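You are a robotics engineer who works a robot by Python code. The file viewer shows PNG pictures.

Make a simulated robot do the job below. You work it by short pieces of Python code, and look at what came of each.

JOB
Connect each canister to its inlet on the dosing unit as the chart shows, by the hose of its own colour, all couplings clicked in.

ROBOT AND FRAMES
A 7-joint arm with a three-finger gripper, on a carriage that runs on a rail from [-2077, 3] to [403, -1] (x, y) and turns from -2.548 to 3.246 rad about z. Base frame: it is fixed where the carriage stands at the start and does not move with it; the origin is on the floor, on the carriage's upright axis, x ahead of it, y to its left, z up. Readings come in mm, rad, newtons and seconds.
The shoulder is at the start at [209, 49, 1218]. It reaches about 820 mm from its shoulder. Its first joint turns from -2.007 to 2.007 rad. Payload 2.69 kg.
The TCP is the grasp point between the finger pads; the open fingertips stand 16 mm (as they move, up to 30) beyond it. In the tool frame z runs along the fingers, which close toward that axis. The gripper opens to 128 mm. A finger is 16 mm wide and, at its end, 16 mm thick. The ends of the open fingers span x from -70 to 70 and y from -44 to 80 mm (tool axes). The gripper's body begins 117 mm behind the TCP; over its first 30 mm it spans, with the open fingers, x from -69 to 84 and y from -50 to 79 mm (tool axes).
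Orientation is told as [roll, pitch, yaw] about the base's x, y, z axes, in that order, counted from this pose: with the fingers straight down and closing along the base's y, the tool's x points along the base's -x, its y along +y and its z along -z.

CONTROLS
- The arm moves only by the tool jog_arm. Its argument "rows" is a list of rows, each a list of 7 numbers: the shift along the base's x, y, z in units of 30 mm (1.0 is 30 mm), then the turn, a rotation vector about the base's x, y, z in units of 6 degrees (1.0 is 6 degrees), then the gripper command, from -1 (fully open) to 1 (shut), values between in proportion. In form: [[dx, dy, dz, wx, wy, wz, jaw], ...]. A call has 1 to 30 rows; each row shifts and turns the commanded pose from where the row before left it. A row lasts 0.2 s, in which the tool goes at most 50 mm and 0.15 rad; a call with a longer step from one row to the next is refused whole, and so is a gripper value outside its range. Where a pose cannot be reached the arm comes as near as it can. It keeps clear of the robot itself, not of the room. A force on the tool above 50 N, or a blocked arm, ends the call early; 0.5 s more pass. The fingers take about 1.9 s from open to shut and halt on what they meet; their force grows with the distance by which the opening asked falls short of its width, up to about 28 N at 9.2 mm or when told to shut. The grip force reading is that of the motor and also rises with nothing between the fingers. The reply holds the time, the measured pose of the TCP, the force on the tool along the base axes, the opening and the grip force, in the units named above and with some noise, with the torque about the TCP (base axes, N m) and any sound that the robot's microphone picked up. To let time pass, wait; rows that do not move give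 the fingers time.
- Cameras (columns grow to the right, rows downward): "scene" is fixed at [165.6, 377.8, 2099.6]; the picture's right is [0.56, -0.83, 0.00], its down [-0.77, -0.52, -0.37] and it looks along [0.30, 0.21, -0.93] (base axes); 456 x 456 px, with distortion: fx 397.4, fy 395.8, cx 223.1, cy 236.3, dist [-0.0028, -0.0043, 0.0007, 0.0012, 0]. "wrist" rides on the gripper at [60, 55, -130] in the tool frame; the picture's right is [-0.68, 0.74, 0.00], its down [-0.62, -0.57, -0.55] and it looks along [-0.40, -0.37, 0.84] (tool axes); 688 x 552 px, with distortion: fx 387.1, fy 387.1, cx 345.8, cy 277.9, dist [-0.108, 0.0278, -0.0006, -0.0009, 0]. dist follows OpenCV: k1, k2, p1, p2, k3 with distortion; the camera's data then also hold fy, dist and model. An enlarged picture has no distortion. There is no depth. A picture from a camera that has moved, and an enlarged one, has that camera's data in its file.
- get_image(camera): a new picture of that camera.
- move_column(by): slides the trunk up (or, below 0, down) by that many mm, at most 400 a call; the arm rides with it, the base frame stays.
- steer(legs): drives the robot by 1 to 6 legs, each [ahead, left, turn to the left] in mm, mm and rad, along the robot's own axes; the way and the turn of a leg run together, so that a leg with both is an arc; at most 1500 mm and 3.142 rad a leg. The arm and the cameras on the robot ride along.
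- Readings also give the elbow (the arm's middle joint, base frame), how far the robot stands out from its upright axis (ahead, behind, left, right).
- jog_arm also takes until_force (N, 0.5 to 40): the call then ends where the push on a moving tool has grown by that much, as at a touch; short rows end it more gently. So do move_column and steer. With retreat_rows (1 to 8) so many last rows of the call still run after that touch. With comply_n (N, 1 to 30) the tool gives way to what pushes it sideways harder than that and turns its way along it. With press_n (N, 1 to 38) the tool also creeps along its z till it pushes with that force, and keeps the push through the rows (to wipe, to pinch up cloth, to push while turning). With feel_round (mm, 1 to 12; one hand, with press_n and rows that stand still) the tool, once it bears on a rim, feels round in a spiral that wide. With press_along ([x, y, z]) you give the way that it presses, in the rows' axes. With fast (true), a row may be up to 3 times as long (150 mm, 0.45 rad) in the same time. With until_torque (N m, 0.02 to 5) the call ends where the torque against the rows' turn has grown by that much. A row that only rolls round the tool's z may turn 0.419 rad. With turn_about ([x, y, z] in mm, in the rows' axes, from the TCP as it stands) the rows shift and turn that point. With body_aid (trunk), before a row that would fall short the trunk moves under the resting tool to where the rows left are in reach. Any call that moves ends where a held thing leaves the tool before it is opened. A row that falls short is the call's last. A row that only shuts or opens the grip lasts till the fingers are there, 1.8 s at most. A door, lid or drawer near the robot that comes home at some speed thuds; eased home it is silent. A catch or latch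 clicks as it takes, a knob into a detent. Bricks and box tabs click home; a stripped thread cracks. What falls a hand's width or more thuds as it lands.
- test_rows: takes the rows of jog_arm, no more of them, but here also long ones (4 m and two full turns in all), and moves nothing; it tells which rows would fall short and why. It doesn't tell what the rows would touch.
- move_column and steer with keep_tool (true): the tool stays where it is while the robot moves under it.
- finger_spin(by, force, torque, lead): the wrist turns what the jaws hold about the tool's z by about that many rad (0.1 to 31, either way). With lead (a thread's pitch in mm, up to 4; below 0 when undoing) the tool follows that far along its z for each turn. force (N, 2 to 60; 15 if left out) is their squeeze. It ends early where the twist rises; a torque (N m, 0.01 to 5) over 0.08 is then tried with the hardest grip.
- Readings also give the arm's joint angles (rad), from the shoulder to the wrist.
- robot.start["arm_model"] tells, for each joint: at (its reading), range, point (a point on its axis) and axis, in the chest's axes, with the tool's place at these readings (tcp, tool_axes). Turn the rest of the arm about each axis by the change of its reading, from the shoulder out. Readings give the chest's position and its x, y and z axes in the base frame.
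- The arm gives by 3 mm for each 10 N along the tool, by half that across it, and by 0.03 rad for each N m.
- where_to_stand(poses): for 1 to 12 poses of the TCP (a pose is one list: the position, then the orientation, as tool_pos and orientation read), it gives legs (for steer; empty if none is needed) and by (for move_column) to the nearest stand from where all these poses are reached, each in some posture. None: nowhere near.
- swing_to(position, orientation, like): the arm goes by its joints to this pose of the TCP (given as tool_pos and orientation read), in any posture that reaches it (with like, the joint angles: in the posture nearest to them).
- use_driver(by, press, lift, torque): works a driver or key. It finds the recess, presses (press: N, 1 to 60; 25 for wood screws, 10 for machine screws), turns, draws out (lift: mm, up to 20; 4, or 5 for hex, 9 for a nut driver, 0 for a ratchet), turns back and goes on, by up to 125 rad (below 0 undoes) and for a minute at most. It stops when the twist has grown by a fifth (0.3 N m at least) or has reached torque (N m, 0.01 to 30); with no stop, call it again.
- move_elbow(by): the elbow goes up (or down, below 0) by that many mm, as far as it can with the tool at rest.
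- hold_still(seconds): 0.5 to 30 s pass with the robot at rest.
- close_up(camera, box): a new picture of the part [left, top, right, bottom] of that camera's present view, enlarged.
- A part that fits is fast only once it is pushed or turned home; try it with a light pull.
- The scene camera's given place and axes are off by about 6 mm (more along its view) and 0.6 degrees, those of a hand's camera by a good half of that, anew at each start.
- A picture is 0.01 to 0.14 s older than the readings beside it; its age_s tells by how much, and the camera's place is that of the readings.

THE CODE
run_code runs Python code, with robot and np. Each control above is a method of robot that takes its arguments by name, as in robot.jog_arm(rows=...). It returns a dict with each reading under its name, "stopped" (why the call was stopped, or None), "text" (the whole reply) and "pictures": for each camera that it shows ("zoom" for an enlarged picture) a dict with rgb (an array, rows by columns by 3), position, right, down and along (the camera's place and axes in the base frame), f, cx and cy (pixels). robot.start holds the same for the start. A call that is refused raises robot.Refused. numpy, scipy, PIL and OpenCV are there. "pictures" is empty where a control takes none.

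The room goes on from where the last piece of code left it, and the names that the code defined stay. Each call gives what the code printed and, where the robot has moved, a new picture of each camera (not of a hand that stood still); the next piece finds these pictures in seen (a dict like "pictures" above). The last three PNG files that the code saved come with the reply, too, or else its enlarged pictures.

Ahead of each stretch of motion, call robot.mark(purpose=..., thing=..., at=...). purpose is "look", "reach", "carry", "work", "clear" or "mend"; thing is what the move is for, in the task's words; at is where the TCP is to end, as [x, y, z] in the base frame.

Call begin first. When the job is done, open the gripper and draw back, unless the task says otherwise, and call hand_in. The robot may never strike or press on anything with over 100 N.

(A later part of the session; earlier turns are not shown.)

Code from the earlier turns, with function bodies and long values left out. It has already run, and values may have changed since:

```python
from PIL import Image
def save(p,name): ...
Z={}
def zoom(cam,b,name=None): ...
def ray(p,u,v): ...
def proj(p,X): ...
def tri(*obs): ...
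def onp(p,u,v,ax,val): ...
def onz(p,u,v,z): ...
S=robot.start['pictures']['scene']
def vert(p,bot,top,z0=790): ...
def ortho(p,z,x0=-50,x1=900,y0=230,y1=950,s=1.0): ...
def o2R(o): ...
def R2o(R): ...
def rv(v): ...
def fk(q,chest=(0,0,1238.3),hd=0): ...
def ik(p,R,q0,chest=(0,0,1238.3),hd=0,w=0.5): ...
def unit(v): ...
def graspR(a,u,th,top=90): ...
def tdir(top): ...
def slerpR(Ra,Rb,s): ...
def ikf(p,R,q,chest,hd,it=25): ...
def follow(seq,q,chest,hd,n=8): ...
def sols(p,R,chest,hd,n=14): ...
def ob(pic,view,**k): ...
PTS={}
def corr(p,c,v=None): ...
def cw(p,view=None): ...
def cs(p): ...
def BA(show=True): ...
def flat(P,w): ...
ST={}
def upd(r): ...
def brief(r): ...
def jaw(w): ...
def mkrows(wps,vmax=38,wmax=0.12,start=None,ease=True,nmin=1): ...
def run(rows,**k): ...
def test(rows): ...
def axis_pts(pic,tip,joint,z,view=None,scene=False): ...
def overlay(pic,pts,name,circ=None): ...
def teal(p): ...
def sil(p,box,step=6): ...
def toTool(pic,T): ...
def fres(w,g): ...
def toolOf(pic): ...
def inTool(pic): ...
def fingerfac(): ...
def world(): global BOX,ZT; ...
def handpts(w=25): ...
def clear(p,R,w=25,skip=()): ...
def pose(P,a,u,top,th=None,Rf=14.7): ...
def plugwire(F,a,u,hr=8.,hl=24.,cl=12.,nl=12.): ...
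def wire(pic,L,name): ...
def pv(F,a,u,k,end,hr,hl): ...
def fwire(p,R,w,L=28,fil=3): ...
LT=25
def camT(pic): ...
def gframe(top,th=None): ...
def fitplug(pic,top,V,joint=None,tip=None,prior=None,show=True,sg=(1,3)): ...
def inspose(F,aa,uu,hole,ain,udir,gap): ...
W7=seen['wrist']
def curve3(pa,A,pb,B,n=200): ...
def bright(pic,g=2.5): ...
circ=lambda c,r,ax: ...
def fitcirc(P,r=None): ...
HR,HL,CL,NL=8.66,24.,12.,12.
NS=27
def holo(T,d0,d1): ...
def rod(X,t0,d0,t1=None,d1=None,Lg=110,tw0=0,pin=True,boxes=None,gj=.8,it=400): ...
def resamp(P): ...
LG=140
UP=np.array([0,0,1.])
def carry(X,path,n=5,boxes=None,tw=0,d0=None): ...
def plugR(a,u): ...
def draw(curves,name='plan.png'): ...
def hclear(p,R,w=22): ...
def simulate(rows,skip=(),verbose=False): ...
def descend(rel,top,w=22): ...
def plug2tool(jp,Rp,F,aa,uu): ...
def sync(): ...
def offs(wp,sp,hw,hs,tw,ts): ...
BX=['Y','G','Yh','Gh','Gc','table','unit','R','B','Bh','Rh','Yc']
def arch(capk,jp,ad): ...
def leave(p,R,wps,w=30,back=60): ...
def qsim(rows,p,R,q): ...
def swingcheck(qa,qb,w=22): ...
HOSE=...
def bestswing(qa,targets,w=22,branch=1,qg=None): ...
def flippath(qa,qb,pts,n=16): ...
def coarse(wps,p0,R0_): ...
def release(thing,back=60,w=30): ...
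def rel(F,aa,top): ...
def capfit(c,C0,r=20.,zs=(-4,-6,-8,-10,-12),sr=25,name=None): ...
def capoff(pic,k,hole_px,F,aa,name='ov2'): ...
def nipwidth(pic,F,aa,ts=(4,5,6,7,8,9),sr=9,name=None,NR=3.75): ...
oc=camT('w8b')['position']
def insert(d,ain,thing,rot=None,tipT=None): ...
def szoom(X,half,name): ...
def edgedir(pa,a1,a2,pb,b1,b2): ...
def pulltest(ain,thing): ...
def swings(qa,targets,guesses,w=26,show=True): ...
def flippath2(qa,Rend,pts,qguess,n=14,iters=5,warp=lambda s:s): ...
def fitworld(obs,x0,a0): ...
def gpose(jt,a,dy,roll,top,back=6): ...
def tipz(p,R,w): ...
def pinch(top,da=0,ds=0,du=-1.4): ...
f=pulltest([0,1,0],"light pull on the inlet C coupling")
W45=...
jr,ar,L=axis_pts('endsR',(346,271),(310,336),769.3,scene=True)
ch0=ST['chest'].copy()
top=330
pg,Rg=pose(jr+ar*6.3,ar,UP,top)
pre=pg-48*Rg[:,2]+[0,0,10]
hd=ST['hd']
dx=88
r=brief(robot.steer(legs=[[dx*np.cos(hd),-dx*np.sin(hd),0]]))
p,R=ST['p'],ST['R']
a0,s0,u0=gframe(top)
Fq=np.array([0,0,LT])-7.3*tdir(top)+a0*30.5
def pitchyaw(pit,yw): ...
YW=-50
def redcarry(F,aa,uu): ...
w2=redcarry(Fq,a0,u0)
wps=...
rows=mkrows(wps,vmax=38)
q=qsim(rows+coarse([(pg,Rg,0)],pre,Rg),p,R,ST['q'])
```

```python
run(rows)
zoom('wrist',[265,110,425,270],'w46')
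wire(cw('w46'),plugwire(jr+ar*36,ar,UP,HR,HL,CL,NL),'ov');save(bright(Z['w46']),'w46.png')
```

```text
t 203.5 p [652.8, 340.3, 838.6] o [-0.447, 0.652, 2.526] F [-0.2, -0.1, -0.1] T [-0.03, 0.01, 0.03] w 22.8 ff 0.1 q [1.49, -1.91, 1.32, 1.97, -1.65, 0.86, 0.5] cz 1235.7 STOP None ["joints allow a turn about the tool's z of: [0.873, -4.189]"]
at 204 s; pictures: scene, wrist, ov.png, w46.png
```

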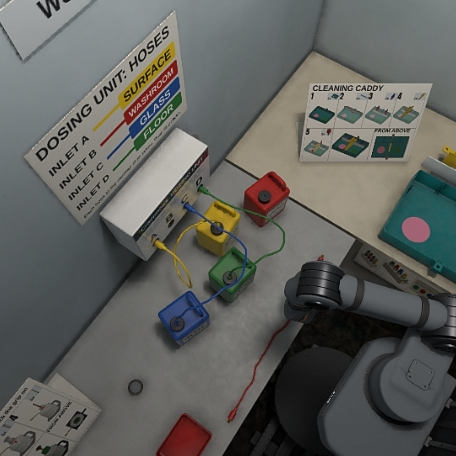

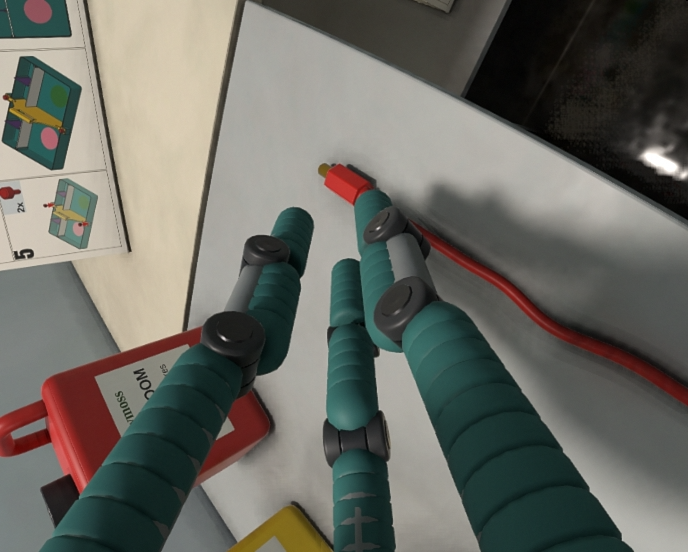

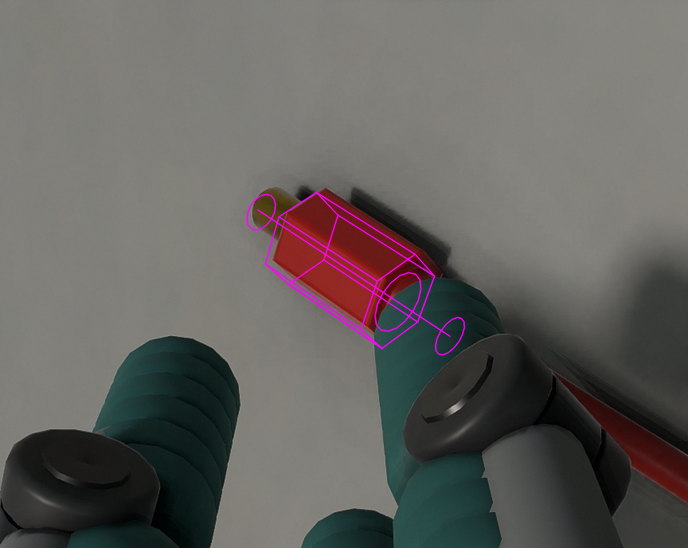

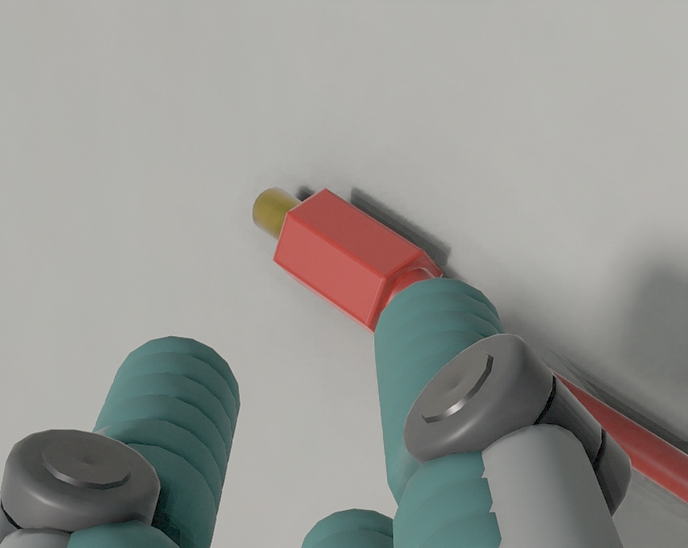

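```python
F,aa,uu=fitplug('w46',330,[(3,0,(326,188)),(2,0,(287,212)),(1,0,(273,260)),(3,1,(425,252)),(2,1,(385,278)),(1,1,(370,328)),(4,1,(443,274))],tip=(267,210),show=False)
rl=rel(F,aa,330);print(np.degrees(np.arcsin((ST['R']@gframe(330)[0])[2])))
descend(rl-[.6,0,0],330)
zoom('wrist',[265,140,425,300],'w47');save(bright(Z['w47']),'w47.png')
```

```text
cone pt rel. pinch (a,s,u) [ 29.1  -1.  -44.2] tip [ 70.6  -1.1 -45. ] yaw,pitch [-0.1 -1.1] roll -0.6 res 1.4
0.21021834402085007
t 205.1 p [681.8, 341.7, 798.8] o [-0.446, 0.65, 2.527] F [-0.3, 0.5, 0.2] T [-0.01, -0.01, 0.02] w 22.8 ff 0.1 q [1.54, -1.85, 1.45, 1.85, -1.78, 0.87, 0.52] cz 1235.7 STOP None ["joints allow a turn about the tool's z of: [0.873, -4.014]"]
t 207.1 p [681.9, 343.3, 792.2] o [-0.448, 0.649, 2.529] F [0.3, 0.6, 0.5] T [0.0, -0.03, 0.0] w 22.8 ff 0.1 q [1.53, -1.85, 1.47, 1.84, -1.78, 0.87, 0.53] cz 1235.7 STOP stopped in row 7: the force on the tool changed by as much as was asked; the commanded pose now lies on the row's line, as far along as the tool got ["joints allow a turn about the tool's z of: [0.873, -4.014]", "stopped in row 7: the force on the tool changed by as much as was asked; the commanded pose now lies on the row's line, as far along as the tool got"]
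at 207 s; pictures: scene, wrist, w47.png
```

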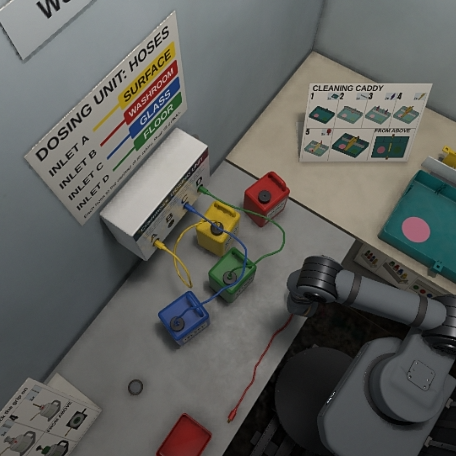

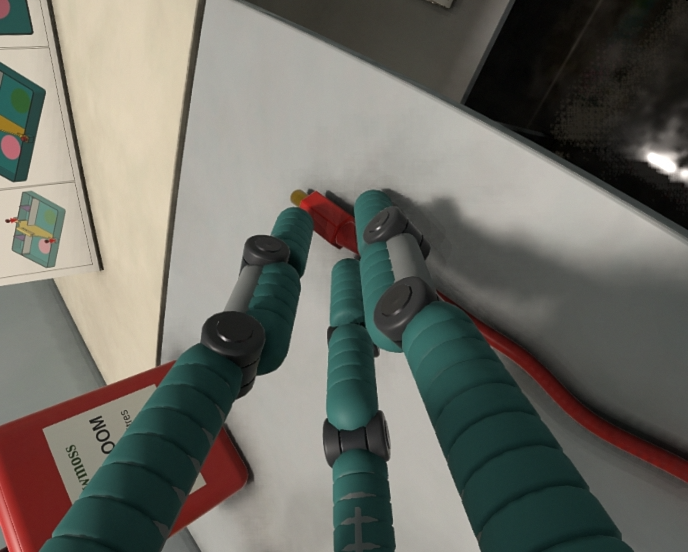

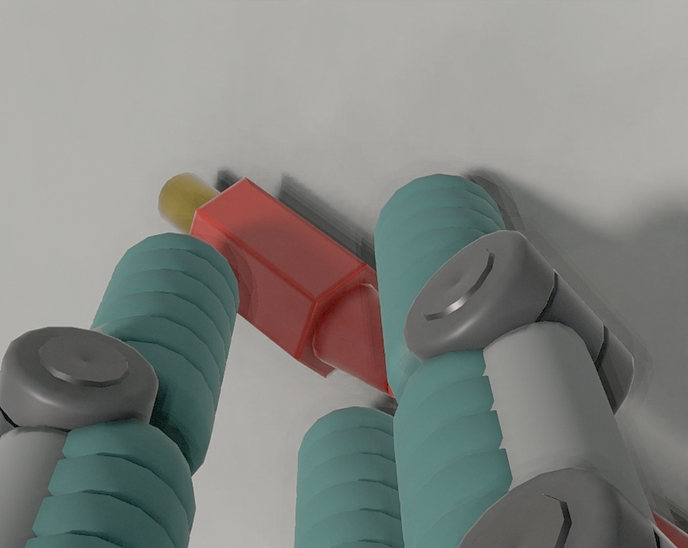

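```python
F,aa,uu=fitplug('w47',330,[(3,0,(247,177)),(2,0,(195,209)),(3,1,(368,264)),(2,1,(316,300)),(1,1,(298,359)),(0,1,(325,378))],tip=(179,202),show=False)
rl=rel(F,aa,330)
pinch(330,float(np.clip(rl[0]-.8,-2,2)),float(np.clip(rl[1]+.3,-2,2)))
zoom('wrist',[265,150,385,270],'w48');save(bright(Z['w48']),'w48.png')
sync()
def qlist(rows):
    p,R,q=ST['p'].copy(),ST['R'].copy(),ST['q'].copy();o=[]
    for r_ in rows:
        p=p+np.array(r_[:3])*30;R=rv(np.array(r_[3:6])*np.radians(6))@R;q2,e=ikf(p,R,q,ST['chest'],ST['hd']);o.append((round(float(q2[5]),1),round(float(abs(q2-q).max()),2),round(e)));q=q2
    print(o,np.round(q,2).tolist())
for pits,yws in (((18,50,82),(0,-8,-35)),((30,65,90),(0,-5,-25)),((38,75,92),(0,-5,-25))):
    path=[(jr+[20,0,45],pitchyaw(5,2)),(np.array([820,345,905.]),pitchyaw(pits[0],yws[0])),(np.array([915,352,985.]),pitchyaw(pits[1],yws[1])),(np.array([840,480,1025.]),pitchyaw(pits[2],yws[2])),(PTS['capR']+[4,-10,74],pitchyaw(90,YW)),(PTS['capR']+[0,0,58],pitchyaw(90,YW))]
    w2=[(*plug2tool(*x,Fq,a0,u0),1.) for x in path];rows=mkrows(w2,vmax=28,wmax=.1);simulate(rows);qlist(rows)
```

```text
cone pt rel. pinch (a,s,u) [ 1.2 -0.7 -0.2] tip [42.7 -0.3 -1.3] yaw,pitch [ 0.5 -1.4] roll -1.4 res 2.1
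t 208.3 p [682.1, 340.9, 791.3] o [-0.452, 0.653, 2.514] F [0.1, 0.8, 3.2] T [-0.01, -0.06, -0.01] w 13.4 ff 24.6 q [1.53, -1.84, 1.48, 1.83, -1.77, 0.88, 0.53] cz 1235.7 STOP None ["joints allow a turn about the tool's z of: [0.873, -4.014]"]
worst clearance ('table', 25, 0) end q [0.83, 0.01, 1.08, 1.3, 0.62, 1.25, -2.06] ik err 0.3 hose [101, 87, 73, 70, 75, 88, 108, 124, 142, 170, 202, 236, 265, 288, 295, 288, 274, 258, 238, 218, 198, 181, 160, 137, 114, 96, 85, 82, 82]
[(0.9, 0.04, 0), (0.8, 0.09, 0), (0.8, 0.1, 0), (0.7, 0.09, 0), (0.7, 0.1, 0), (0.6, 0.12, 0), (0.6, 0.15, 0), (0.5, 0.17, 0), (0.4, 0.32, 0), (0.3, 0.68, 0), (0.4, 0.8, 0), (0.7, 0.31, 0), (1.0, 0.27, 0), (1.3, 0.26, 0), (1.4, 0.17, 0), (1.6, 0.14, 0), (1.7, 0.13, 0), (1.8, 0.12, 0), (1.9, 0.09, 0), (2.0, 0.06, 0), (2.0, 0.07, 0), (1.9, 0.1, 0), (1.8, 0.19, 0), (1.6, 0.16, 0), (1.5, 0.14, 0), (1.4, 0.11, 0), (1.3, 0.1, 0), (1.3, 0.05, 0), (1.3, 0.03, 0)] [0.83, 0.01, 1.08, 1.3, 0.62, 1.25, -2.06]
worst clearance ('table', 25, 0) end q [1.69, -1.07, 1.59, 0.13, 0.34, 1.59, -1.49] ik err 37.3 hose [101, 87, 73, 71, 80, 101, 121, 138, 162, 192, 225, 258, 288, 298, 300, 291, 273, 251, 227, 202, 181, 158, 135, 113, 95, 85, 82, 82]
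[(0.9, 0.04, 0), (0.8, 0.09, 0), (0.8, 0.11, 0), (0.7, 0.11, 0), (0.6, 0.14, 0), (0.5, 0.19, 0), (0.4, 0.27, 0), (0.2, 0.43, 0), (0.2, 1.04, 0), (0.5, 0.61, 0), (0.8, 0.29, 0), (1.1, 0.3, 0), (1.4, 0.33, 0), (1.8, 0.41, 0), (2.2, 0.41, 13), (2.4, 0.3, 21), (2.3, 0.3, 30), (2.5, 0.3, 33), (2.4, 0.3, 37), (2.5, 0.3, 36), (2.3, 0.3, 34), (2.4, 0.29, 13), (2.3, 0.19, 0), (2.0, 0.41, 0), (1.9, 0.22, 0), (1.7, 0.15, 0), (1.6, 0.08, 0), (1.6, 0.05, 0)] [1.69, -1.07, 1.59, 0.13, 0.34, 1.59, -1.49]
worst clearance ('table', 25, 0) end q [0.21, 0.82, 1.24, 0.93, 0.35, 1.56, -2.09] ik err 51.9 hose [101, 86, 73, 71, 83, 105, 124, 145, 170, 200, 233, 266, 285, 297, 300, 297, 282, 259, 233, 206, 183, 159, 136, 113, 96, 85, 82, 82]
[(0.9, 0.04, 0), (0.8, 0.09, 0), (0.8, 0.11, 0), (0.7, 0.12, 0), (0.5, 0.16, 0), (0.4, 0.23, 0), (0.3, 0.37, 0), (0.1, 0.83, 0), (0.4, 1.07, 0), (0.6, 0.29, 0), (0.9, 0.29, 0), (1.2, 0.32, 0), (1.6, 0.4, 0), (2.2, 0.54, 12), (2.4, 0.3, 35), (2.4, 0.3, 49), (2.5, 0.3, 50), (2.5, 0.3, 52), (2.6, 0.3, 48), (2.4, 0.3, 46), (2.5, 0.3, 36), (2.2, 0.3, 19), (2.1, 0.13, 0), (1.9, 0.31, 0), (1.8, 0.18, 0), (1.6, 0.13, 0), (1.6, 0.06, 0), (1.6, 0.03, 0)] [0.21, 0.82, 1.24, 0.93, 0.35, 1.56, -2.09]
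at 208 s; pictures: scene, wrist, w48.png
```

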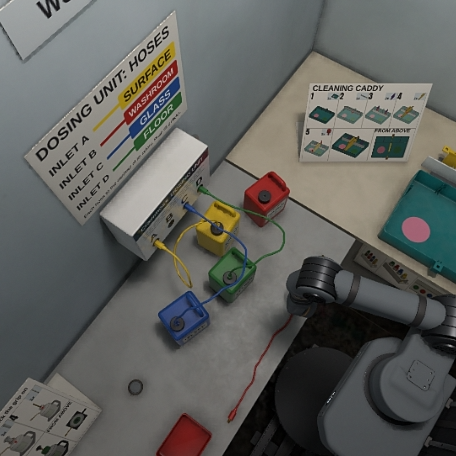

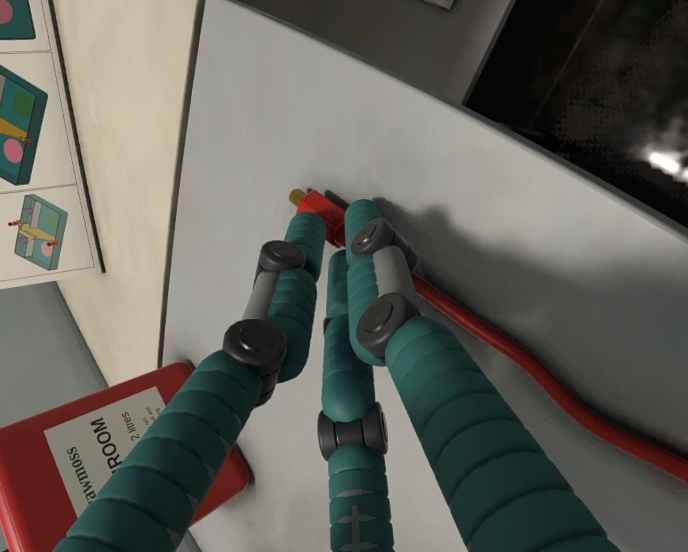

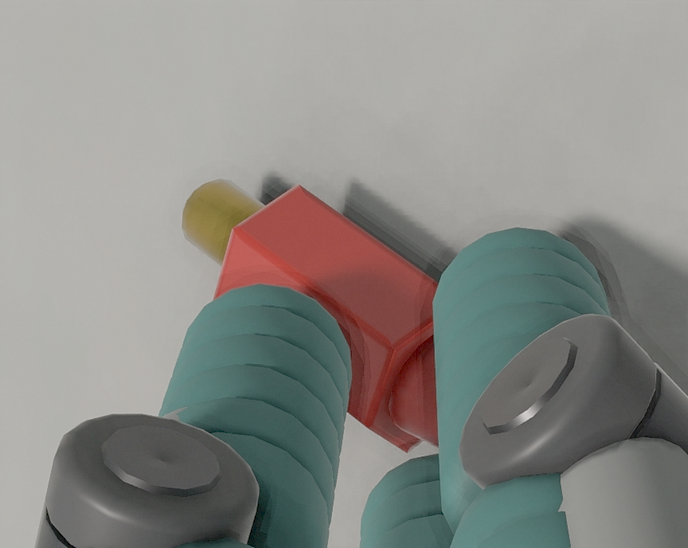

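```python
F,aa,uu=fitplug('w48',330,[(3,0,(300,185)),(2,0,(233,229)),(2,1,(393,349)),(1,1,(367,426)),(0,1,(406,451))],tip=(211,217),prior=True,show=False)
CAND=[]
for p1,pit1,yw1,pit2,yw2 in (([790,345,965],22,0,48,-8),([790,345,965],22,-10,45,-18),([800,345,940],15,-12,40,-22),([790,345,965],12,0,40,-8)):
    path=[(jr+[15,0,50],pitchyaw(3,2)),(np.array(p1,float),pitchyaw(pit1,yw1)),(np.array([922,352,995.]),pitchyaw(pit2,yw2)),(np.array([840,480,1025.]),pitchyaw(78,-38)),(PTS['capR']+[4,-10,74],pitchyaw(90,YW)),(PTS['capR']+[0,0,58],pitchyaw(90,YW))]
    w2=[(*plug2tool(*x,F,aa,uu),1.) for x in path];rows=mkrows(w2,vmax=30,wmax=.1);qlist(rows);CAND.append((w2,rows));print(len(rows))
```

```text
cone pt rel. pinch (a,s,u) [ 2.9 -0.2 -1.2] tip [44.3  0.1 -2.2] yaw,pitch [ 0.4 -1.3] roll -0.5 res 2.4
[(0.9, 0.04, 0), (0.9, 0.08, 0), (0.8, 0.11, 0), (0.8, 0.14, 0), (0.7, 0.14, 0), (0.6, 0.14, 0), (0.6, 0.18, 0), (0.5, 0.22, 0), (0.4, 0.3, 0), (0.4, 0.64, 0), (0.6, 0.57, 0), (0.8, 0.31, 0), (1.1, 0.28, 0), (1.3, 0.21, 0), (1.4, 0.13, 0), (1.5, 0.11, 0), (1.6, 0.1, 0), (1.7, 0.07, 0), (1.8, 0.05, 0), (1.8, 0.06, 0), (1.8, 0.08, 0), (1.7, 0.1, 0), (1.6, 0.12, 0), (1.5, 0.12, 0), (1.4, 0.12, 0), (1.3, 0.11, 0), (1.3, 0.05, 0), (1.2, 0.03, 0)] [0.9, -0.09, 1.08, 1.27, 0.59, 1.25, -2.0]
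28
[(0.9, 0.04, 0), (0.9, 0.08, 0), (0.8, 0.11, 0), (0.8, 0.14, 0), (0.7, 0.14, 0), (0.6, 0.15, 0), (0.6, 0.19, 0), (0.5, 0.24, 0), (0.5, 0.3, 0), (0.5, 0.48, 0), (0.6, 0.45, 0), (0.8, 0.29, 0), (1.1, 0.23, 0), (1.2, 0.16, 0), (1.4, 0.13, 0), (1.5, 0.12, 0), (1.6, 0.1, 0), (1.7, 0.08, 0), (1.7, 0.06, 0), (1.7, 0.07, 0), (1.7, 0.1, 0), (1.6, 0.12, 0), (1.5, 0.12, 0), (1.4, 0.12, 0), (1.3, 0.11, 0), (1.3, 0.06, 0), (1.2, 0.03, 0)] [0.96, -0.17, 1.08, 1.26, 0.6, 1.24, -1.98]
27
[(0.9, 0.04, 0), (0.9, 0.08, 0), (0.8, 0.11, 0), (0.8, 0.12, 0), (0.8, 0.11, 0), (0.7, 0.13, 0), (0.7, 0.16, 0), (0.6, 0.18, 0), (0.6, 0.28, 0), (0.5, 0.46, 0), (0.7, 0.48, 0), (0.9, 0.31, 0), (1.0, 0.19, 0), (1.2, 0.12, 0), (1.3, 0.13, 0), (1.4, 0.12, 0), (1.5, 0.11, 0), (1.6, 0.09, 0), (1.7, 0.07, 0), (1.7, 0.06, 0), (1.7, 0.09, 0), (1.6, 0.12, 0), (1.5, 0.12, 0), (1.4, 0.12, 0), (1.3, 0.11, 0), (1.2, 0.06, 0), (1.2, 0.03, 0)] [0.98, -0.19, 1.08, 1.26, 0.6, 1.23, -1.98]
27
[(0.9, 0.04, 0), (0.9, 0.08, 0), (0.8, 0.11, 0), (0.8, 0.12, 0), (0.8, 0.13, 0), (0.8, 0.12, 0), (0.7, 0.12, 0), (0.7, 0.13, 0), (0.6, 0.17, 0), (0.5, 0.33, 0), (0.4, 0.58, 0), (0.6, 0.55, 0), (0.8, 0.3, 0), (1.0, 0.19, 0), (1.2, 0.13, 0), (1.3, 0.13, 0), (1.4, 0.12, 0), (1.5, 0.11, 0), (1.6, 0.09, 0), (1.7, 0.07, 0), (1.7, 0.05, 0), (1.7, 0.06, 0), (1.7, 0.09, 0), (1.6, 0.12, 0), (1.5, 0.12, 0), (1.4, 0.12, 0), (1.3, 0.11, 0), (1.3, 0.06, 0), (1.2, 0.03, 0)] [0.94, -0.14, 1.08, 1.27, 0.6, 1.24, -1.99]
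29
at 208 s; pictures: none, as the robot has not moved
```

```python
def heldsim(X,path,n=3):
    out=[]
    for (p0,Ra),(p1,Rb) in zip(path[:-1],path[1:]):
        for s in np.linspace(0,1,n+1)[1:]:
            R_=slerpR(Ra,Rb,s);d=p0+(p1-p0)*s-X[0];X=X+np.outer(np.linspace(1,0,NS+1)**2,d)
            X,_=rod(X,-R_[:,0],None,None,None,LG,boxes=BX+['Rc'],it=600)
        out.append(X)
    return out
cur=[(HOSE['g'],'green'),(HOSE['b'],'blue')]
for tilt,col in ((0,'orange'),(22,'red')):
    Tl=lambda d:rv([np.radians(d),0,0])
    path=[(np.array([922,352,995.]),pitchyaw(46,-12)),(np.array([850,470,1025.]),Tl(tilt)@pitchyaw(78,-38)),(PTS['capR']+[6,-22,78],Tl(tilt/2)@pitchyaw(90,YW)),(PTS['capR']+[0,0,58],pitchyaw(90,YW)),(PTS['capR']+[0,0,36],pitchyaw(90,YW))]
    X,_=resamp([path[0][0],[850,360,1020],[740,350,930],[620,335,810],[470,325,769]]);X,_=rod(X,-path[0][1][:,0],None,None,None,LG,boxes=BX,it=1000)
    o=heldsim(X,path);cur+=[(X,'gray')]+[(x,col) for x in o];print(tilt,[round(float(np.linalg.norm(x[:,None]-HOSE['g'][None],axis=2).min())) for x in o])
draw(cur)
```

```text
0 [66, 40, 30, 9]
22 [148, 80, 54, 69]
at 208 s; pictures: plan.png
```

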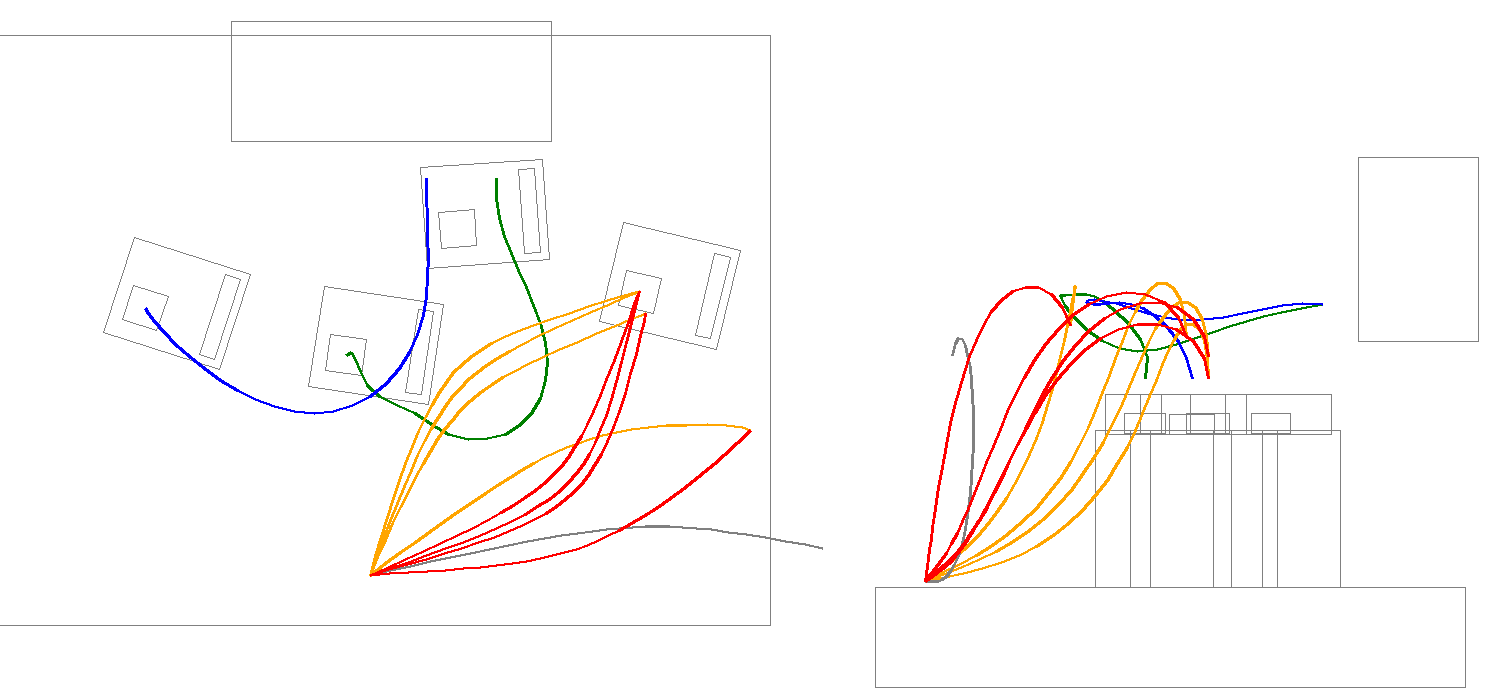

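```python
XR=o[-1];keep=dict(HOSE)
for yw in (-30,-38,-45):
    pp,RR=plug2tool(PTS['capR']+[0,0,36],pitchyaw(90,yw),F,aa,uu);HOSE={'r':XR[2:]};print(yw,clear(pp,RR,13),hclear(pp,RR,13),[np.round(q,1).tolist() for q in sols(pp,RR,ST['chest'],ST['hd'],6)])
HOSE=keep
YW=-38
path=[(jr+[15,0,50],pitchyaw(3,2)),(np.array([790,345,960.]),pitchyaw(20,-8)),(np.array([925,350,995.]),pitchyaw(44,-12)),(np.array([850,470,1028.]),Tl(24)@pitchyaw(76,-30)),(PTS['capR']+[6,-22,80],Tl(12)@pitchyaw(90,YW)),(PTS['capR']+[0,0,59],pitchyaw(90,YW))]
w2=[(*plug2tool(*x,F,aa,uu),1.) for x in path];rows=mkrows(w2,vmax=30,wmax=.105);simulate(rows);qlist(rows);t=test(rows)
```

```text
-30 [('Rh', 16), ('Rc', 31), ('R', 40)] {'r': 8} []
-38 [('Rh', 17), ('Rc', 30), ('R', 40)] {'r': 7} [[0.9, -0.0, 1.3, 0.8, -1.9, -1.6, 2.0], [1.0, -0.2, 1.3, 0.8, 0.3, 1.6, -2.0]]
-45 [('Rh', 19), ('Rc', 29), ('R', 40)] {'r': 6} [[0.3, 0.7, 1.3, 0.7, -1.9, -1.7, 2.0], [1.0, -0.2, 1.2, 1.1, 0.5, 1.3, -2.0]]
worst clearance ('table', 26, 0) end q [0.96, -0.17, 1.28, 0.79, 0.3, 1.62, -2.02] ik err 0.3 hose [102, 88, 72, 63, 65, 75, 87, 100, 123, 160, 202, 243, 274, 290, 300, 292, 279, 265, 248, 230, 212, 195, 172, 144, 117, 96, 86, 84, 84, 85]
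[(0.9, 0.04, 0), (0.9, 0.08, 0), (0.8, 0.11, 0), (0.8, 0.13, 0), (0.7, 0.14, 0), (0.7, 0.14, 0), (0.6, 0.18, 0), (0.6, 0.22, 0), (0.5, 0.3, 0), (0.5, 0.51, 0), (0.6, 0.51, 0), (0.8, 0.32, 0), (1.0, 0.23, 0), (1.2, 0.13, 0), (1.3, 0.1, 0), (1.3, 0.08, 0), (1.4, 0.07, 0), (1.5, 0.08, 0), (1.5, 0.08, 0), (1.5, 0.09, 0), (1.6, 0.09, 0), (1.6, 0.08, 0), (1.6, 0.05, 0), (1.5, 0.05, 0), (1.5, 0.06, 0), (1.5, 0.05, 0), (1.5, 0.05, 0), (1.5, 0.16, 0), (1.6, 0.14, 0), (1.6, 0.08, 0)] [0.96, -0.17, 1.28, 0.79, 0.3, 1.62, -2.02]
30 rows: every row is in reach
at 208 s; pictures: scene, wrist
```

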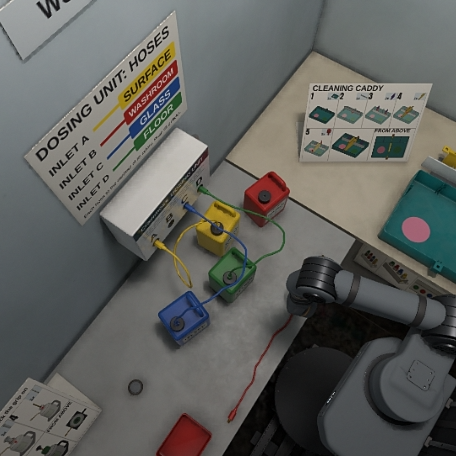

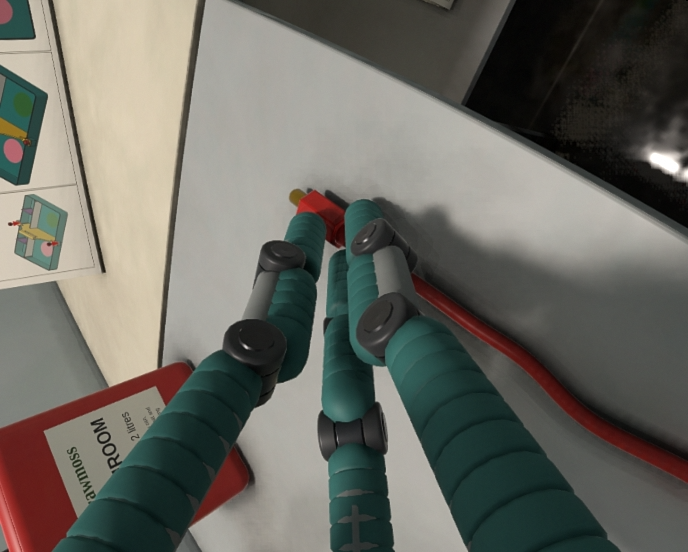

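```python
YW=-45
path=[(jr+[15,2,50],pitchyaw(3,2)),(np.array([790,360,960.]),pitchyaw(20,-6)),(np.array([925,372,995.]),pitchyaw(44,-10)),(np.array([850,478,1028.]),Tl(25)@pitchyaw(76,-32)),(PTS['capR']+[6,-22,80],Tl(12)@pitchyaw(90,YW)),(PTS['capR']+[0,0,59],pitchyaw(90,YW))]
w2=[(*plug2tool(*x,F,aa,uu),1.) for x in path];rows=mkrows(w2,vmax=30,wmax=.107);simulate(rows);t=robot.test_rows(rows=rows[:30])['text'];print(len(rows),t)
if 'every' in t:
    robot.mark(purpose="carry",thing="red hose, right coupling to the red canister",at=[float(x) for x in w2[-1][0]])
    run(rows)
    zoom('wrist',[215,105,375,265],'w49');zoom('wrist',[245,150,365,270],'w49b');szoom(PTS['capR']+[0,0,20],12,'s49');save(bright(Z['w49']),'w49.png');save(bright(Z['w49b']),'w49b.png');save(bright(Z['s49']),'s49.png')
```

```text
worst clearance ('table', 26, 0) end q [0.97, -0.19, 1.15, 1.09, 0.48, 1.37, -1.98] ik err 0.3 hose [102, 87, 70, 59, 59, 68, 79, 92, 114, 151, 193, 235, 266, 282, 291, 285, 274, 261, 246, 230, 213, 197, 176, 148, 119, 97, 85, 82, 83, 84]
30 every row is in reach
t 214.8 p [755.4, 592.1, 1003.5] o [0.461, -0.659, 1.674] F [-0.4, -0.5, -0.3] T [-0.03, -0.02, 0.02] w 13.4 ff 23.9 q [0.96, -0.17, 1.14, 1.12, 0.5, 1.35, -2.0] cz 1235.7 STOP None ["joints allow a turn about the tool's z of: [5.061, -1.222]"]
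at 216 s; pictures: scene, wrist, w49.png, w49b.png, s49.png
```

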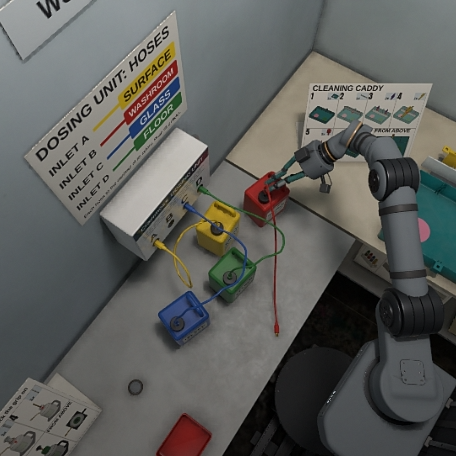

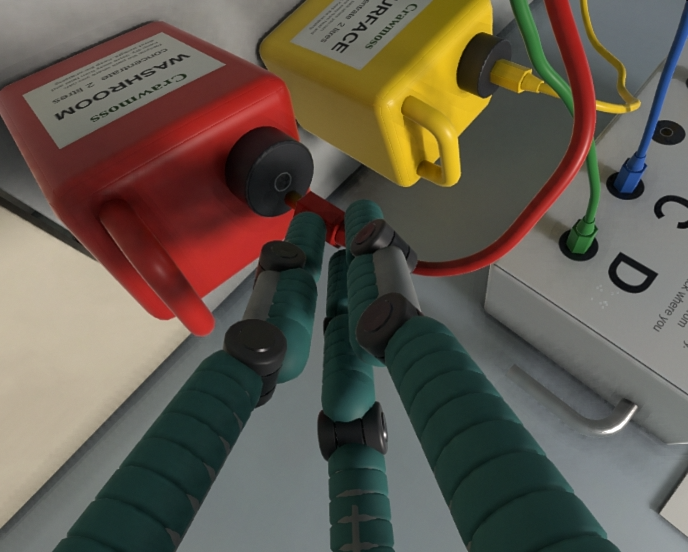

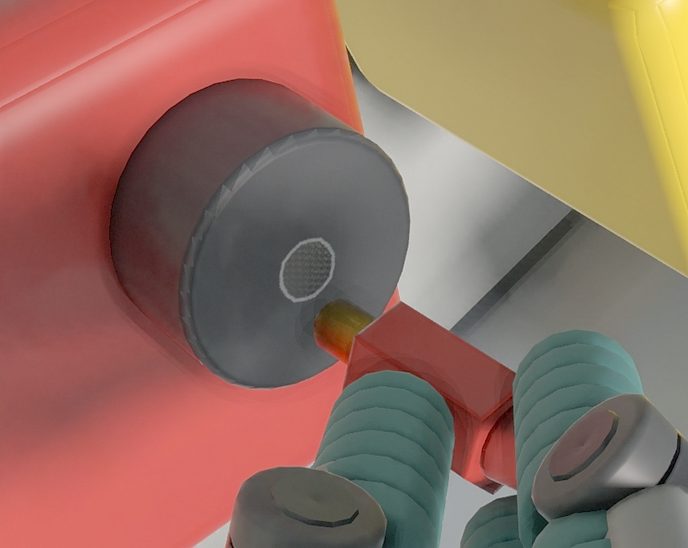

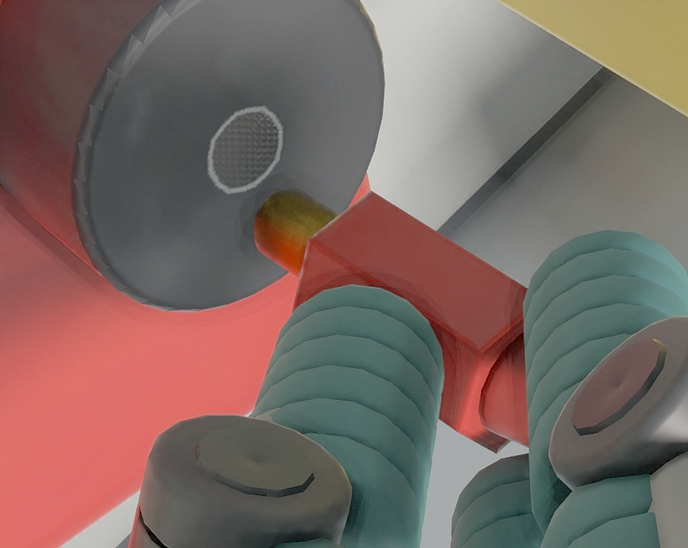

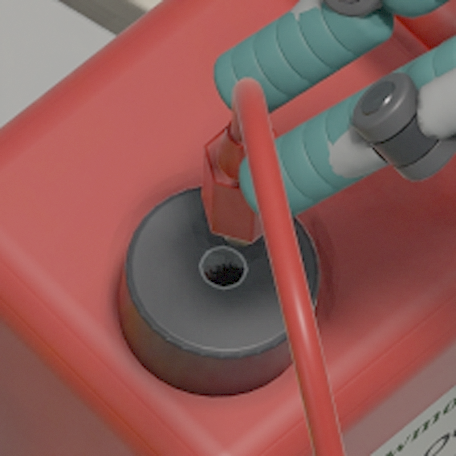

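```python
F,aa,uu=fitplug('w49b',330,[(3,0,(372,190)),(2,0,(309,237)),(2,1,(479,354)),(0,1,(496,453))],tip=(285,227),prior=True,show=False)
d1=capoff('w49','R',(307,269.5),F,aa)
d=offs('w49b','s49',(245.5,149.5),(223.5,267),(285,227),(238,232))
p,R=toolOf(Z['w49b'])
wire(bright(cs('s49')),plugwire(p+R@F,R@aa,R@uu,HR,HL,CL,NL)+[circ(tri((cw('w49b'),245.5,149.5),(cs('s49'),223.5,267))[0],5,2)],'ov');Image.open('ov.png').resize((912,912),Image.BICUBIC).save('ov.png')
ax=edgedir(cw('w49b'),(372,191),(524,287),cs('s49'),(204,146),(210,230));ax*=-np.sign(ax[2]);print(ax.round(3).tolist())
```

```text
cone pt rel. pinch (a,s,u) [ 2.4 -0.7 -0.2] tip [43.9  0.5  0.8] yaw,pitch [1.7 1.3] roll 1.4 res 3.1
hole by outline [739.  609.9 933.9] by plane [739.5 608.  935.9] map [739.1 608.4 935.9] tip [742.9 609.7 945.4] axis [0.051, -0.007, -0.999] d [ -4.    0.3 -11.5]
hole [739.3 608.8 935.3] [0. 0.] tip [743.1 608.9 946.7] [0.6 0.6] hole-tip [ -3.7  -0.1 -11.4]
[0.084, -0.097, -0.992]
at 216 s; pictures: ov2.png, ov.png
```

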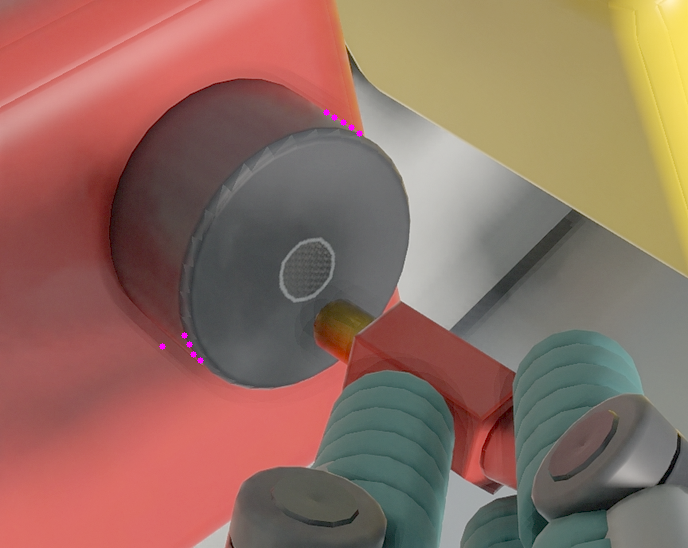

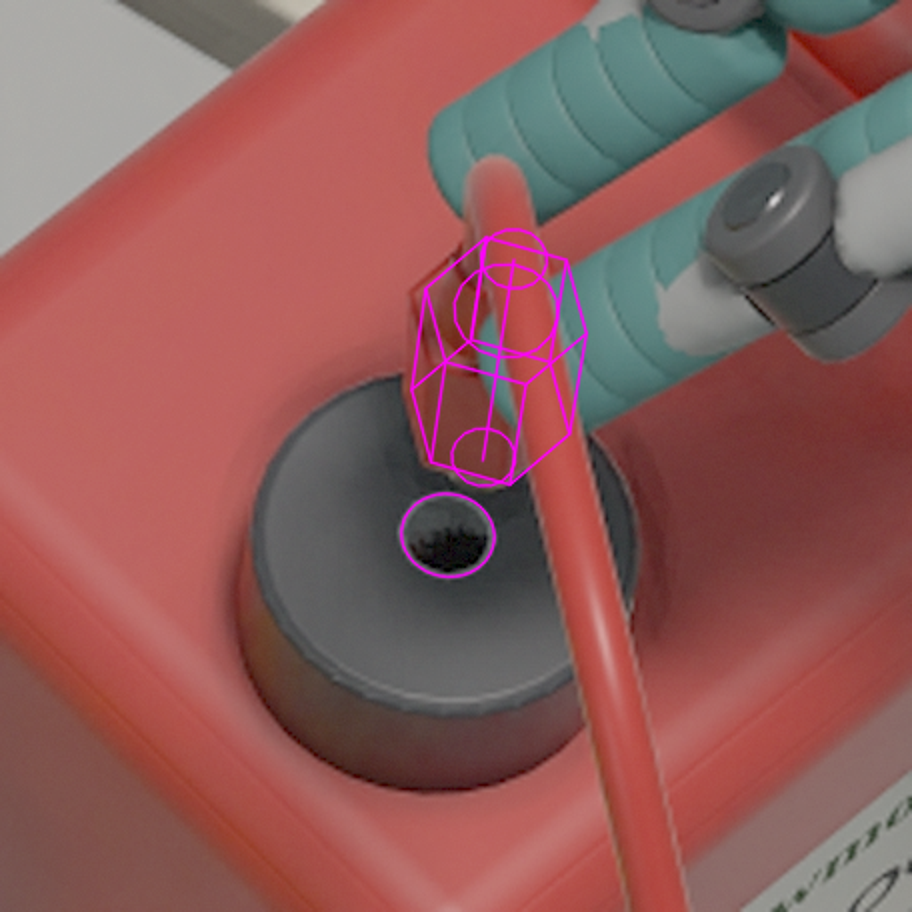

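```python
rot=np.cross(unit([.055,-.022,-1]),[0,0,-1])*.9
r=insert(np.array([-3.8,.1,-11.4]),[0,0,-1],"push red hose coupling into the red canister",rot,oc+(F+aa*NL-oc)*1.008)
zoom('wrist',[245,150,365,270],'w50');save(bright(Z['w50']),'w50.png')
```

```text
t 218.4 p [755.6, 593.2, 985.0] o [0.525, -0.685, 1.642] F [-0.7, 0.1, 0.1] T [0.0, -0.01, -0.01] w 13.4 ff 23.3 q [0.96, -0.16, 1.24, 1.03, 0.51, 1.42, -2.04] cz 1235.6 STOP stopped in row 10: the force on the tool changed by as much as was asked; the commanded pose now lies on the row's line, as far along as the tool got ["joints allow a turn about the tool's z of: [5.061, -1.222]", "stopped in row 10: the force on the tool changed by as much as was asked; the commanded pose now lies on the row's line, as far along as the tool got"]
depth 5.8
t 220.3 p [756.5, 590.9, 979.0] o [0.536, -0.694, 1.635] F [0.2, -1.0, 10.4] T [0.2, 0.18, 0.04] w 13.4 ff 23.9 q [0.97, -0.15, 1.27, 1.02, 0.52, 1.42, -2.06] cz 1238.3 STOP None ["joints allow a turn about the tool's z of: [5.061, -1.222]", 'heard: snap']
depth 11.4
at 221 s; pictures: scene, wrist, w50.png
```

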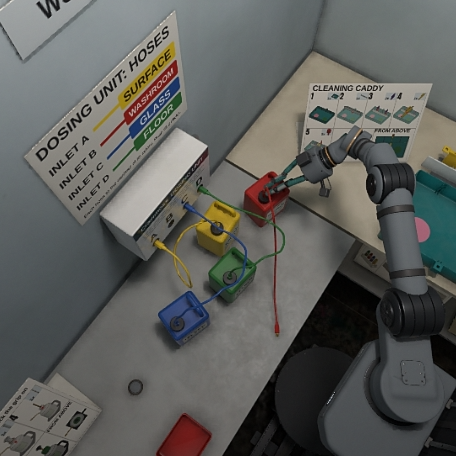

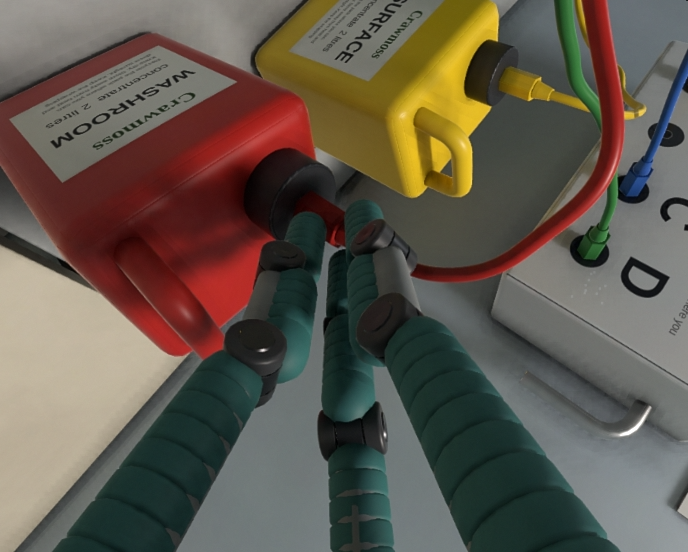

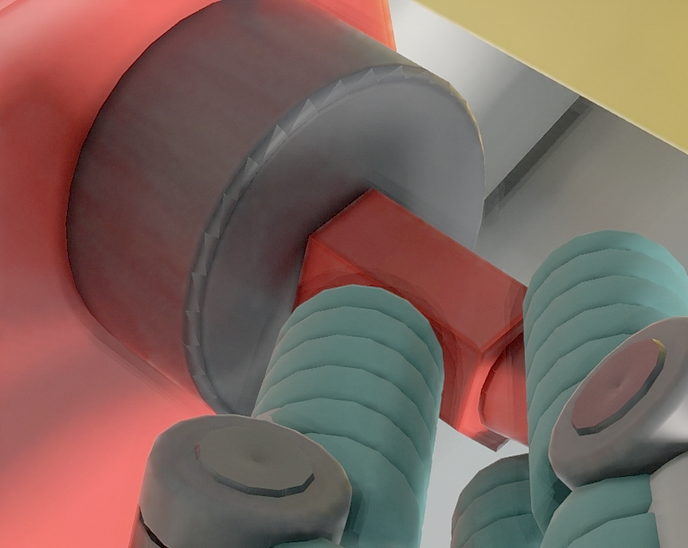

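```python
f=pulltest([0,0,-1],"light pull on the red canister coupling");print(f)
sync();p,R=ST['p'],ST['R'];pr=p-42*R[:,2]+[-3,-8,8]
rows=[[0,0,0,0,0,0,jaw(27)]]+mkrows([(pr,R,jaw(27))],vmax=22,start=(p,R,jaw(27)));simulate(rows);t=robot.test_rows(rows=rows)['text'];print(t)
if f>1.2 and 'every' in t:
    robot.mark(purpose="clear",thing="red canister coupling",at=[float(x) for x in pr]);run(rows)
    W51=robot.get_image(camera='wrist')['pictures']['wrist']
    zoom('scene',[190,175,360,345],'s51');zoom('scene',[256,305,296,345],'s51b');save(bright(Z['s51b']),'s51b.png')
```

```text
t 222.2 p [756.4, 591.0, 979.3] o [0.526, -0.685, 1.643] F [0.9, 0.7, 0.4] T [0.05, 0.03, -0.01] w 13.4 ff 24.3 q [0.96, -0.15, 1.25, 1.03, 0.51, 1.41, -2.05] cz 1236.4 STOP None ['mean force: [0.06, 0.33, 0.25]', "joints allow a turn about the tool's z of: [5.061, -1.222]"]
t 223.1 p [755.4, 591.8, 979.7] o [0.521, -0.678, 1.647] F [0.5, -1.0, -4.1] T [-0.1, -0.13, 0.03] w 13.4 ff 23.8 q [0.96, -0.15, 1.25, 1.03, 0.51, 1.41, -2.04] cz 1236.4 STOP None ['mean force: [0.41, -1.63, -4.71]', "joints allow a turn about the tool's z of: [5.061, -1.222]"]
4.71
worst clearance ('Rh', 11, 0) end q [1.02, -0.15, 1.16, 1.07, 0.44, 1.49, -2.06] ik err 0.0 hose [80, 81, 81, 84, 87, 89]
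every row is in reach
t 225.9 p [776.0, 562.1, 1016.3] o [0.523, -0.682, 1.643] F [0.1, 0.5, 0.3] T [0.0, -0.03, 0.02] w 27.0 ff 0.1 q [1.01, -0.15, 1.15, 1.08, 0.44, 1.49, -2.07] cz 1236.5 STOP None ["joints allow a turn about the tool's z of: [5.061, -1.047]"]
at 226 s; pictures: scene, wrist, s51.png, s51b.png
```

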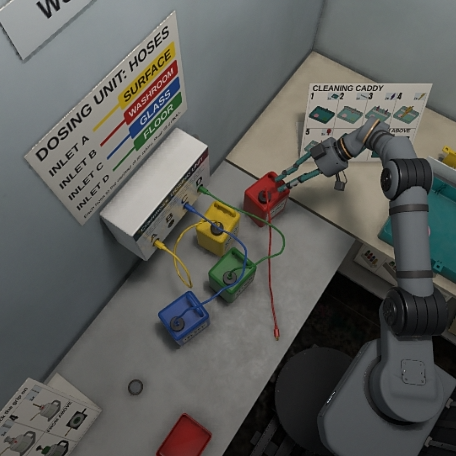

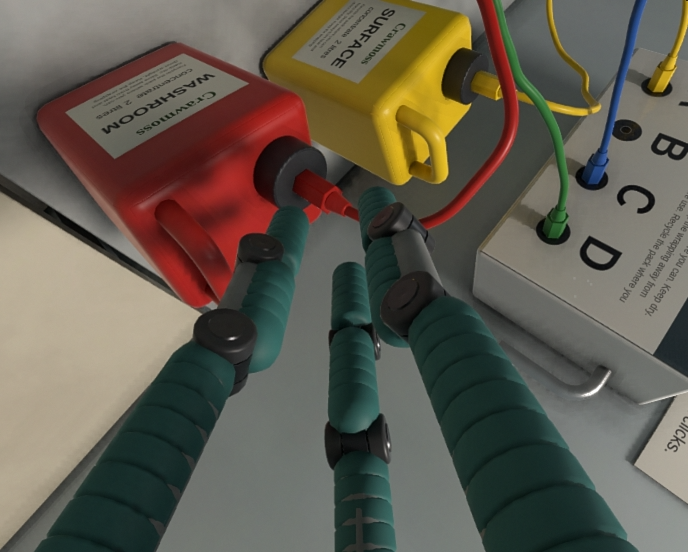

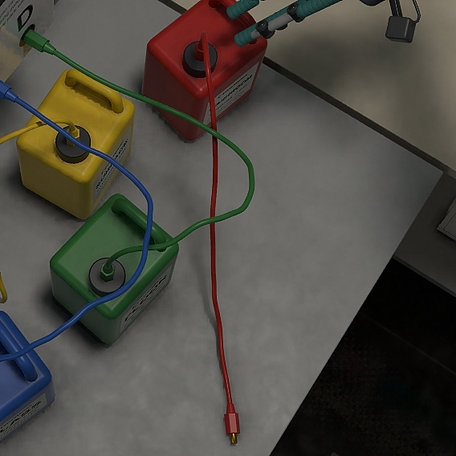

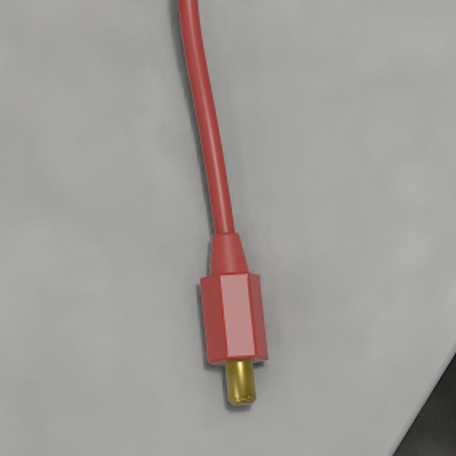

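```python
j,a,L=axis_pts('s51b',(242,403),(224,235),770,scene=True);print(j,a.round(3).tolist(),L)
curve3(cw(W51),[(340,205),(430,222),(470,190),(500,150),(512,110),(503,70),(487,5)],cs('s51'),[(203,48),(205,36),(209,70),(214,110),(215,150),(216,190),(212,230),(213,280),(219,320),(221,355),(230,405)])
print('green');curve3(cw(W51),[(560,205),(560,150),(545,105),(520,80),(508,45),(497,5)],cs('s51'),[(50,50),(90,72),(140,98),(180,114),(215,135),(245,158),(252,185),(245,207),(215,218),(180,237),(130,252),(110,265)])
XR=arch('R',j,a);wire(cs('s51'),[list(XR)],'ov');print(XR[::2].round(0).tolist())
```

```text
[436.  352.3 770. ] [-0.784, -0.62, 0.0] 47.46981175400294
(340, 205) [(2, array([738. , 607.2, 966.9])), (11, array([738.5, 604.4, 968.5]))]
(430, 222) [(6, array([ 722.3,  601.4, 1016.5]))]
(470, 190) [(0, array([ 703. ,  592.6, 1025.9])), (13, array([ 704.6,  589.1, 1026.8]))]
(500, 150) [(21, array([ 687.8,  576.3, 1030.5]))]
(512, 110) [(29, array([ 674.8,  565.3, 1027.1]))]
(503, 70) [(37, array([ 665.4,  555.5, 1016.1]))]
(487, 5) [(49, array([650.5, 540.5, 998.1]))]
green
(560, 205) [(4, array([ 596.4,  718.1, 1043.2]))]
(560, 150) [(33, array([ 606. ,  651.6, 1032.2]))]
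(545, 105) [(51, array([ 616. ,  611.9, 1019. ]))]
(520, 80) [(60, array([ 625.4,  593.3, 1005.9]))]
(508, 45) [(70, array([631.6, 570.5, 999.8]))]
(497, 5) [(79, array([634.6, 549.9, 993.9]))]
[[739.0, 608.0, 972.0], [732.0, 595.0, 1009.0], [713.0, 564.0, 1027.0], [693.0, 529.0, 1020.0], [674.0, 501.0, 997.0], [658.0, 481.0, 965.0], [643.0, 466.0, 930.0], [627.0, 456.0, 893.0], [608.0, 446.0, 858.0], [584.0, 435.0, 827.0], [555.0, 422.0, 801.0], [522.0, 406.0, 783.0], [487.0, 387.0, 773.0], [452.0, 365.0, 770.0]]
at 226 s; pictures: ov.png
```

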